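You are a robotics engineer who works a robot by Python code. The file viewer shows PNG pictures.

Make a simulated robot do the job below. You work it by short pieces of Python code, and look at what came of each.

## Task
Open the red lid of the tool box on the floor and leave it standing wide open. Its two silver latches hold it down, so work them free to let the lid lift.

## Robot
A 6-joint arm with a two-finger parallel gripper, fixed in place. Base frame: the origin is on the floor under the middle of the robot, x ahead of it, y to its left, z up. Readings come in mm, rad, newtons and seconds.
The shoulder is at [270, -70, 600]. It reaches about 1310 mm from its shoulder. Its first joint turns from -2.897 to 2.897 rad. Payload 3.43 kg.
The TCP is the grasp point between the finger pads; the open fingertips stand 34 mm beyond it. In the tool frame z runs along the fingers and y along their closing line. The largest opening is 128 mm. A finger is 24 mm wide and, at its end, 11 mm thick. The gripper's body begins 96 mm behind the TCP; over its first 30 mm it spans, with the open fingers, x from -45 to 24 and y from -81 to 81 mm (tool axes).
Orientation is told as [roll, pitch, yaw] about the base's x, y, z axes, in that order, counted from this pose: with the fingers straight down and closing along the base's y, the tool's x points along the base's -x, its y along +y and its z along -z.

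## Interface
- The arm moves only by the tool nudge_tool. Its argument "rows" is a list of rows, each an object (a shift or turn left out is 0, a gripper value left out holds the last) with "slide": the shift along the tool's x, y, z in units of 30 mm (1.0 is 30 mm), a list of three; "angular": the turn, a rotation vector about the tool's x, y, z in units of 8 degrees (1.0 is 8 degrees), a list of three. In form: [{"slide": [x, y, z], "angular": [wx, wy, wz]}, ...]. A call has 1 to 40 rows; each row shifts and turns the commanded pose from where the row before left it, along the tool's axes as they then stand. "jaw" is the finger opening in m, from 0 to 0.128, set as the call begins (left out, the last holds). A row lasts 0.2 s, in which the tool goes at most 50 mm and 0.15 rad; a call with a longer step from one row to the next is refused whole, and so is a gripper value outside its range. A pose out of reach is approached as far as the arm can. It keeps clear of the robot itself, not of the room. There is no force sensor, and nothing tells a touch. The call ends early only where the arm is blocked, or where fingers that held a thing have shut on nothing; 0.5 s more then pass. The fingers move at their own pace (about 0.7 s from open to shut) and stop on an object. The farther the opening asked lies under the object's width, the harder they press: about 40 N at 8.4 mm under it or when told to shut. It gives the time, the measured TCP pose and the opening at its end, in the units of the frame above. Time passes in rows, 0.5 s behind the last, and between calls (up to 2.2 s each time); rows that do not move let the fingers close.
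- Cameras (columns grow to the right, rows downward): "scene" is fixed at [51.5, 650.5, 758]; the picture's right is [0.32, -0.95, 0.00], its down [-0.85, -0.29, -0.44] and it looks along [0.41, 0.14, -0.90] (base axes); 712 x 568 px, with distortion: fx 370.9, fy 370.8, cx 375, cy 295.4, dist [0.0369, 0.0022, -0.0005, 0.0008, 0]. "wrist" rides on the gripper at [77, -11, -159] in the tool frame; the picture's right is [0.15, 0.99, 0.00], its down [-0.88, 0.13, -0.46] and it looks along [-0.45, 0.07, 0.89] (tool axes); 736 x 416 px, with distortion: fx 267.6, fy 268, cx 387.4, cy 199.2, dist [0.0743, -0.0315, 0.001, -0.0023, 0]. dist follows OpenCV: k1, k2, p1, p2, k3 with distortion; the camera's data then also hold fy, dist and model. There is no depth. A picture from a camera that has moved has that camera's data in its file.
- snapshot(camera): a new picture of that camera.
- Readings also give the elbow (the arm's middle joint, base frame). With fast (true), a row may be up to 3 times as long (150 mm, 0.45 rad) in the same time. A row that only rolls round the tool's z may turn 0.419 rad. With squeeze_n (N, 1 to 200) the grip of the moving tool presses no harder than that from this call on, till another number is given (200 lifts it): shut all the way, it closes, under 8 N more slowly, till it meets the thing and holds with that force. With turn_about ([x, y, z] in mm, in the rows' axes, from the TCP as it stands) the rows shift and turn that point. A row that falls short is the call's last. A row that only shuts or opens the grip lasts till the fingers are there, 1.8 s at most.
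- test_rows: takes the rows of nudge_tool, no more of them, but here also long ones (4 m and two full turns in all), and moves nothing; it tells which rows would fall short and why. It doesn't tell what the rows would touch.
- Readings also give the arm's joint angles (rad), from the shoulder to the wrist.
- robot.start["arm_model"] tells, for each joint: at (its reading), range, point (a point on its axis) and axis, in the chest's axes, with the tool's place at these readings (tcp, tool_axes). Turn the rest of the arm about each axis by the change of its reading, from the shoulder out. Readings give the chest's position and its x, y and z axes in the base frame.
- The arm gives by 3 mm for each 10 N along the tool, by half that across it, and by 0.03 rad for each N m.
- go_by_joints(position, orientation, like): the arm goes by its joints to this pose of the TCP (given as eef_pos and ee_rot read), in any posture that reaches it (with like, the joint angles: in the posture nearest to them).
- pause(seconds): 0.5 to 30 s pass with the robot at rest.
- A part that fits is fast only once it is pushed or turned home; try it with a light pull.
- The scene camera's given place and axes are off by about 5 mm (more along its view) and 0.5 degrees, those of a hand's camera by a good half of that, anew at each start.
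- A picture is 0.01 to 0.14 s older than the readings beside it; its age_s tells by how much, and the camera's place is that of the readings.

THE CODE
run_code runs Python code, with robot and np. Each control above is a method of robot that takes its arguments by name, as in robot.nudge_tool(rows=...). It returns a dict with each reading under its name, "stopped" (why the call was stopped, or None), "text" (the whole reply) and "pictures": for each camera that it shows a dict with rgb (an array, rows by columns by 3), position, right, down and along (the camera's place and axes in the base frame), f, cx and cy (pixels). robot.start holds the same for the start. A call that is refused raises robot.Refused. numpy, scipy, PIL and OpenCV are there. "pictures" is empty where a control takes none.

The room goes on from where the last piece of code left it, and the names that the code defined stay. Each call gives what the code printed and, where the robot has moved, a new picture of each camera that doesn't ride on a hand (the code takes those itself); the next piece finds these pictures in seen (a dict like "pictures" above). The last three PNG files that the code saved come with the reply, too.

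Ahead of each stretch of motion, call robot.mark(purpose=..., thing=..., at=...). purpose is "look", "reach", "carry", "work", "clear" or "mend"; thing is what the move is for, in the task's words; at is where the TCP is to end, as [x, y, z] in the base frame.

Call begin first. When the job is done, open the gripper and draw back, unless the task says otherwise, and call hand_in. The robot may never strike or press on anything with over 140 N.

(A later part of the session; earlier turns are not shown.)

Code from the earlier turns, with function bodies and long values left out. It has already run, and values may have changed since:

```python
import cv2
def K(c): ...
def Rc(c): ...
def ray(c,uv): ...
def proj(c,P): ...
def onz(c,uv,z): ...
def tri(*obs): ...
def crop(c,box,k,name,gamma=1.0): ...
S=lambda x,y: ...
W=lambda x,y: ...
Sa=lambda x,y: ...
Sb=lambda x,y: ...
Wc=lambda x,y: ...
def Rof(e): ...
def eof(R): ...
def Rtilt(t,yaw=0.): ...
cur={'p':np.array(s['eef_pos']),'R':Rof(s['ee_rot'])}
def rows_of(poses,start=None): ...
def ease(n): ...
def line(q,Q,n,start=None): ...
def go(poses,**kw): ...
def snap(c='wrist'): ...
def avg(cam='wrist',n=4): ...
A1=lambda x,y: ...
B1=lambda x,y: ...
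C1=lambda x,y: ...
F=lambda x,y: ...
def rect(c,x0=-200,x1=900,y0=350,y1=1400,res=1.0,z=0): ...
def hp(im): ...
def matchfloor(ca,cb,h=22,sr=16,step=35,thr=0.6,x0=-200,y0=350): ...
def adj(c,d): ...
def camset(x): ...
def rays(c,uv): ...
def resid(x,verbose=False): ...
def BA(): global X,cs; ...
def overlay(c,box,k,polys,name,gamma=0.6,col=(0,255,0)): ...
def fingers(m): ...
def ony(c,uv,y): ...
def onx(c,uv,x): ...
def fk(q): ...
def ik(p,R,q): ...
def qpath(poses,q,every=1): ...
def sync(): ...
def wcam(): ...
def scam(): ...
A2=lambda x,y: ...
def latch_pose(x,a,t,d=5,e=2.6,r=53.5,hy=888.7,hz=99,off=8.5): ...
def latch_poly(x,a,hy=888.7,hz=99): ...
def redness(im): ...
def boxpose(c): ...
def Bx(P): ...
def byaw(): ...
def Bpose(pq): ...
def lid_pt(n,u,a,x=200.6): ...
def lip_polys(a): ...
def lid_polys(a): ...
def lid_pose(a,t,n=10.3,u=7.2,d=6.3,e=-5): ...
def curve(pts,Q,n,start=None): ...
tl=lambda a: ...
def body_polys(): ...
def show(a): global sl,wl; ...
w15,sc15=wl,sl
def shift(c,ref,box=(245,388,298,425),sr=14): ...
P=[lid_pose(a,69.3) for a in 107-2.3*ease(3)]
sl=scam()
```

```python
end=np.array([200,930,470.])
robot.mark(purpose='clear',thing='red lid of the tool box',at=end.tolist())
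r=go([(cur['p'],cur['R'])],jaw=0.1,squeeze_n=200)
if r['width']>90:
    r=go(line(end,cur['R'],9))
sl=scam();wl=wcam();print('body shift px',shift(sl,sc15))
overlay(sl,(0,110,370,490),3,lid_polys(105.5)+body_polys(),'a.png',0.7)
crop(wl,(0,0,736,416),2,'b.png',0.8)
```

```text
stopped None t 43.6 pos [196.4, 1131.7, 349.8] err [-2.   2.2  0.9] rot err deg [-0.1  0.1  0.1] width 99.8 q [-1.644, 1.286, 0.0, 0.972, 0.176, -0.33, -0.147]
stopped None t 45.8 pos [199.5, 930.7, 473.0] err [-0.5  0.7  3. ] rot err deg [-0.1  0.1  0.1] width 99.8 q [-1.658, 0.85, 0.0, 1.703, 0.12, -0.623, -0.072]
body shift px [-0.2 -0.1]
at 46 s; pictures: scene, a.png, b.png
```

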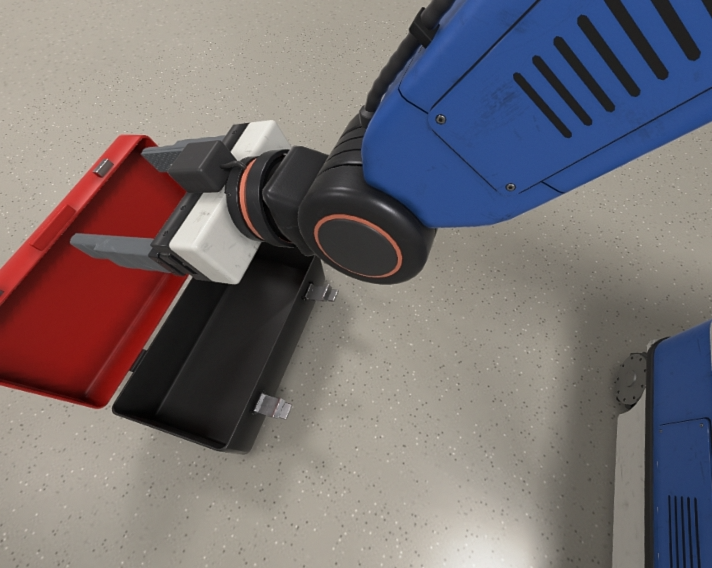

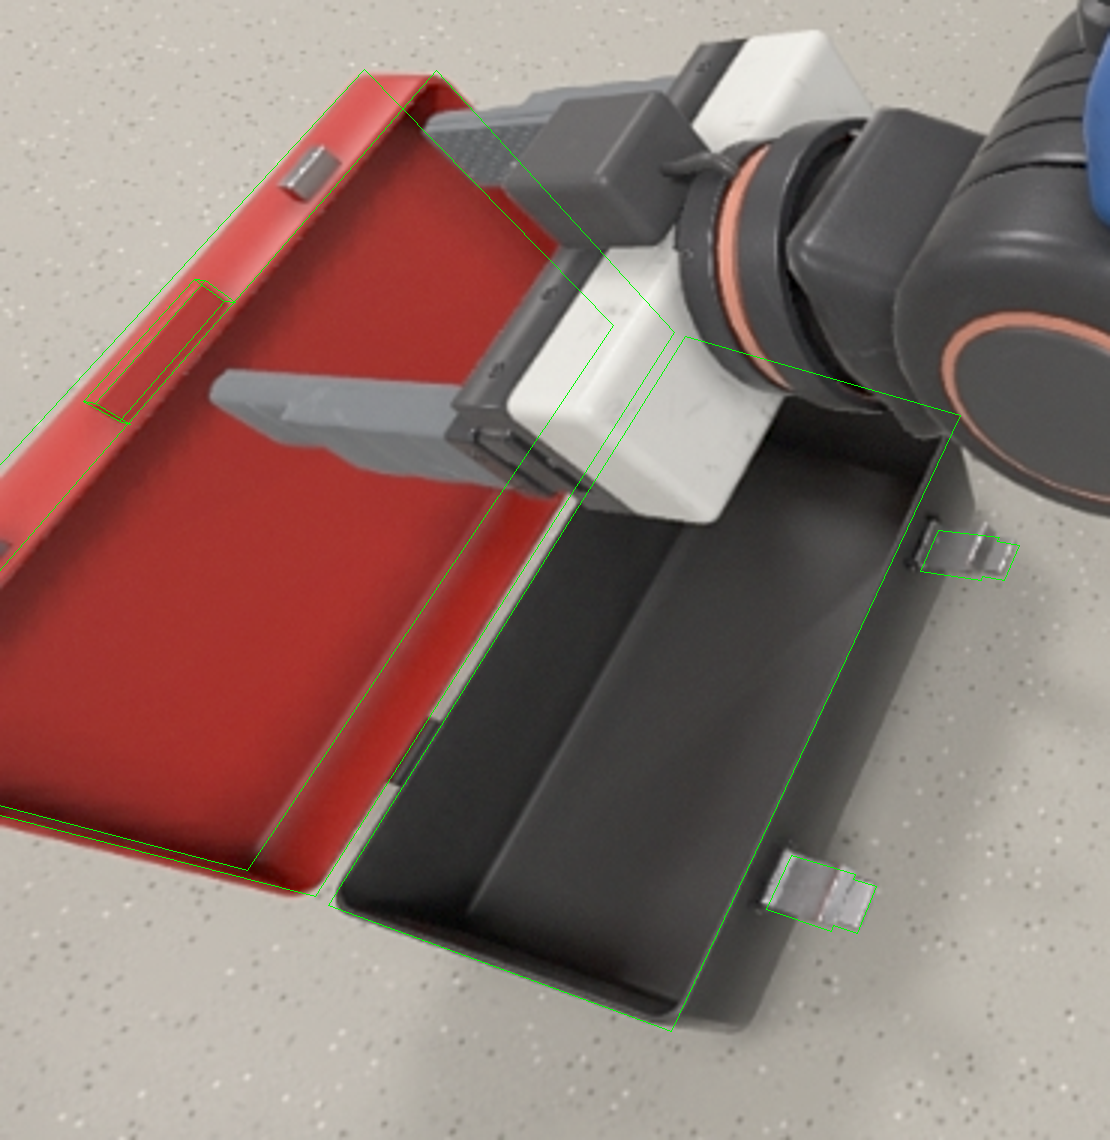

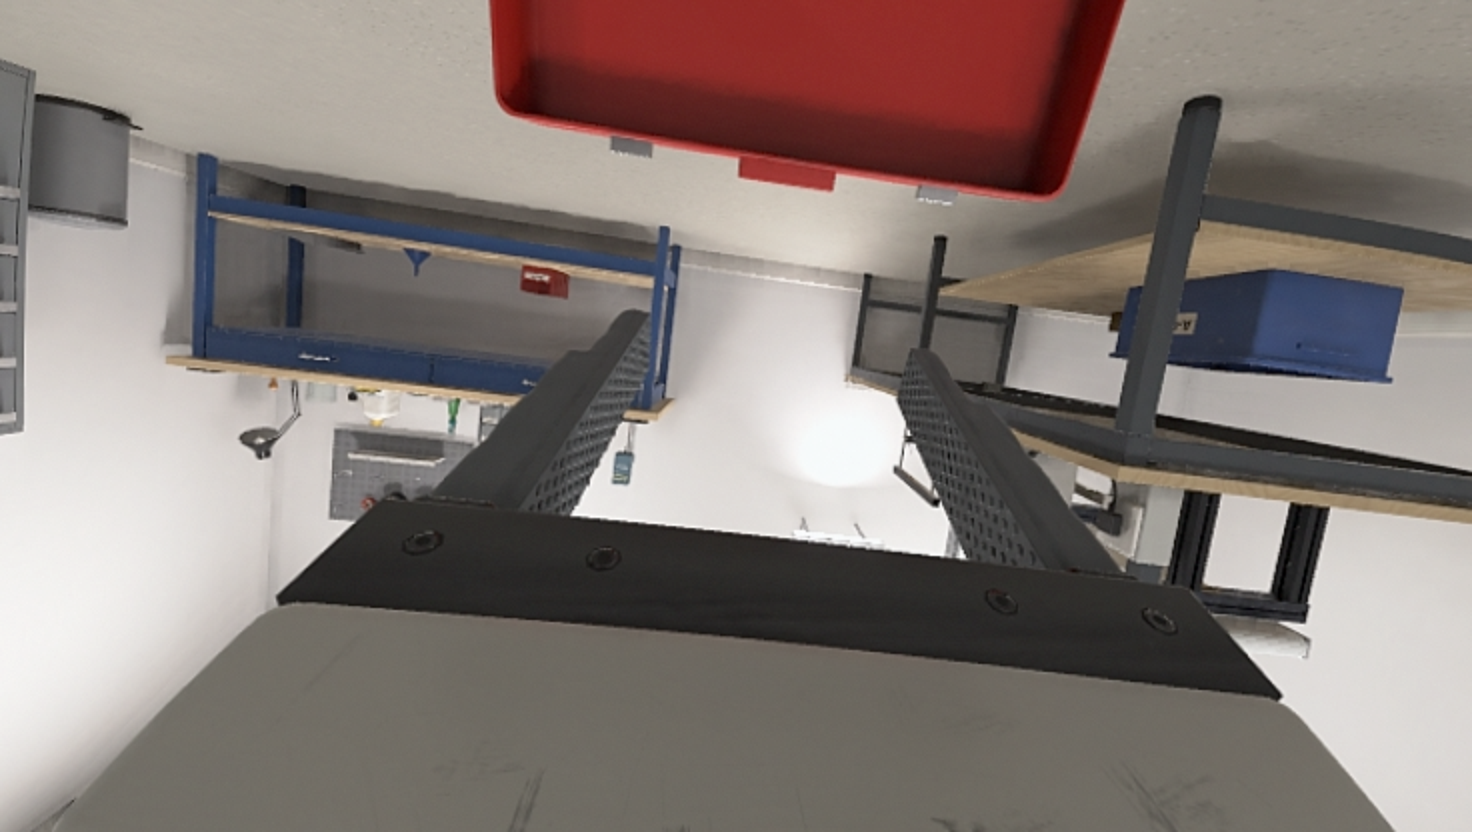

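Request:
hand_in()

```text
Handed in.
```

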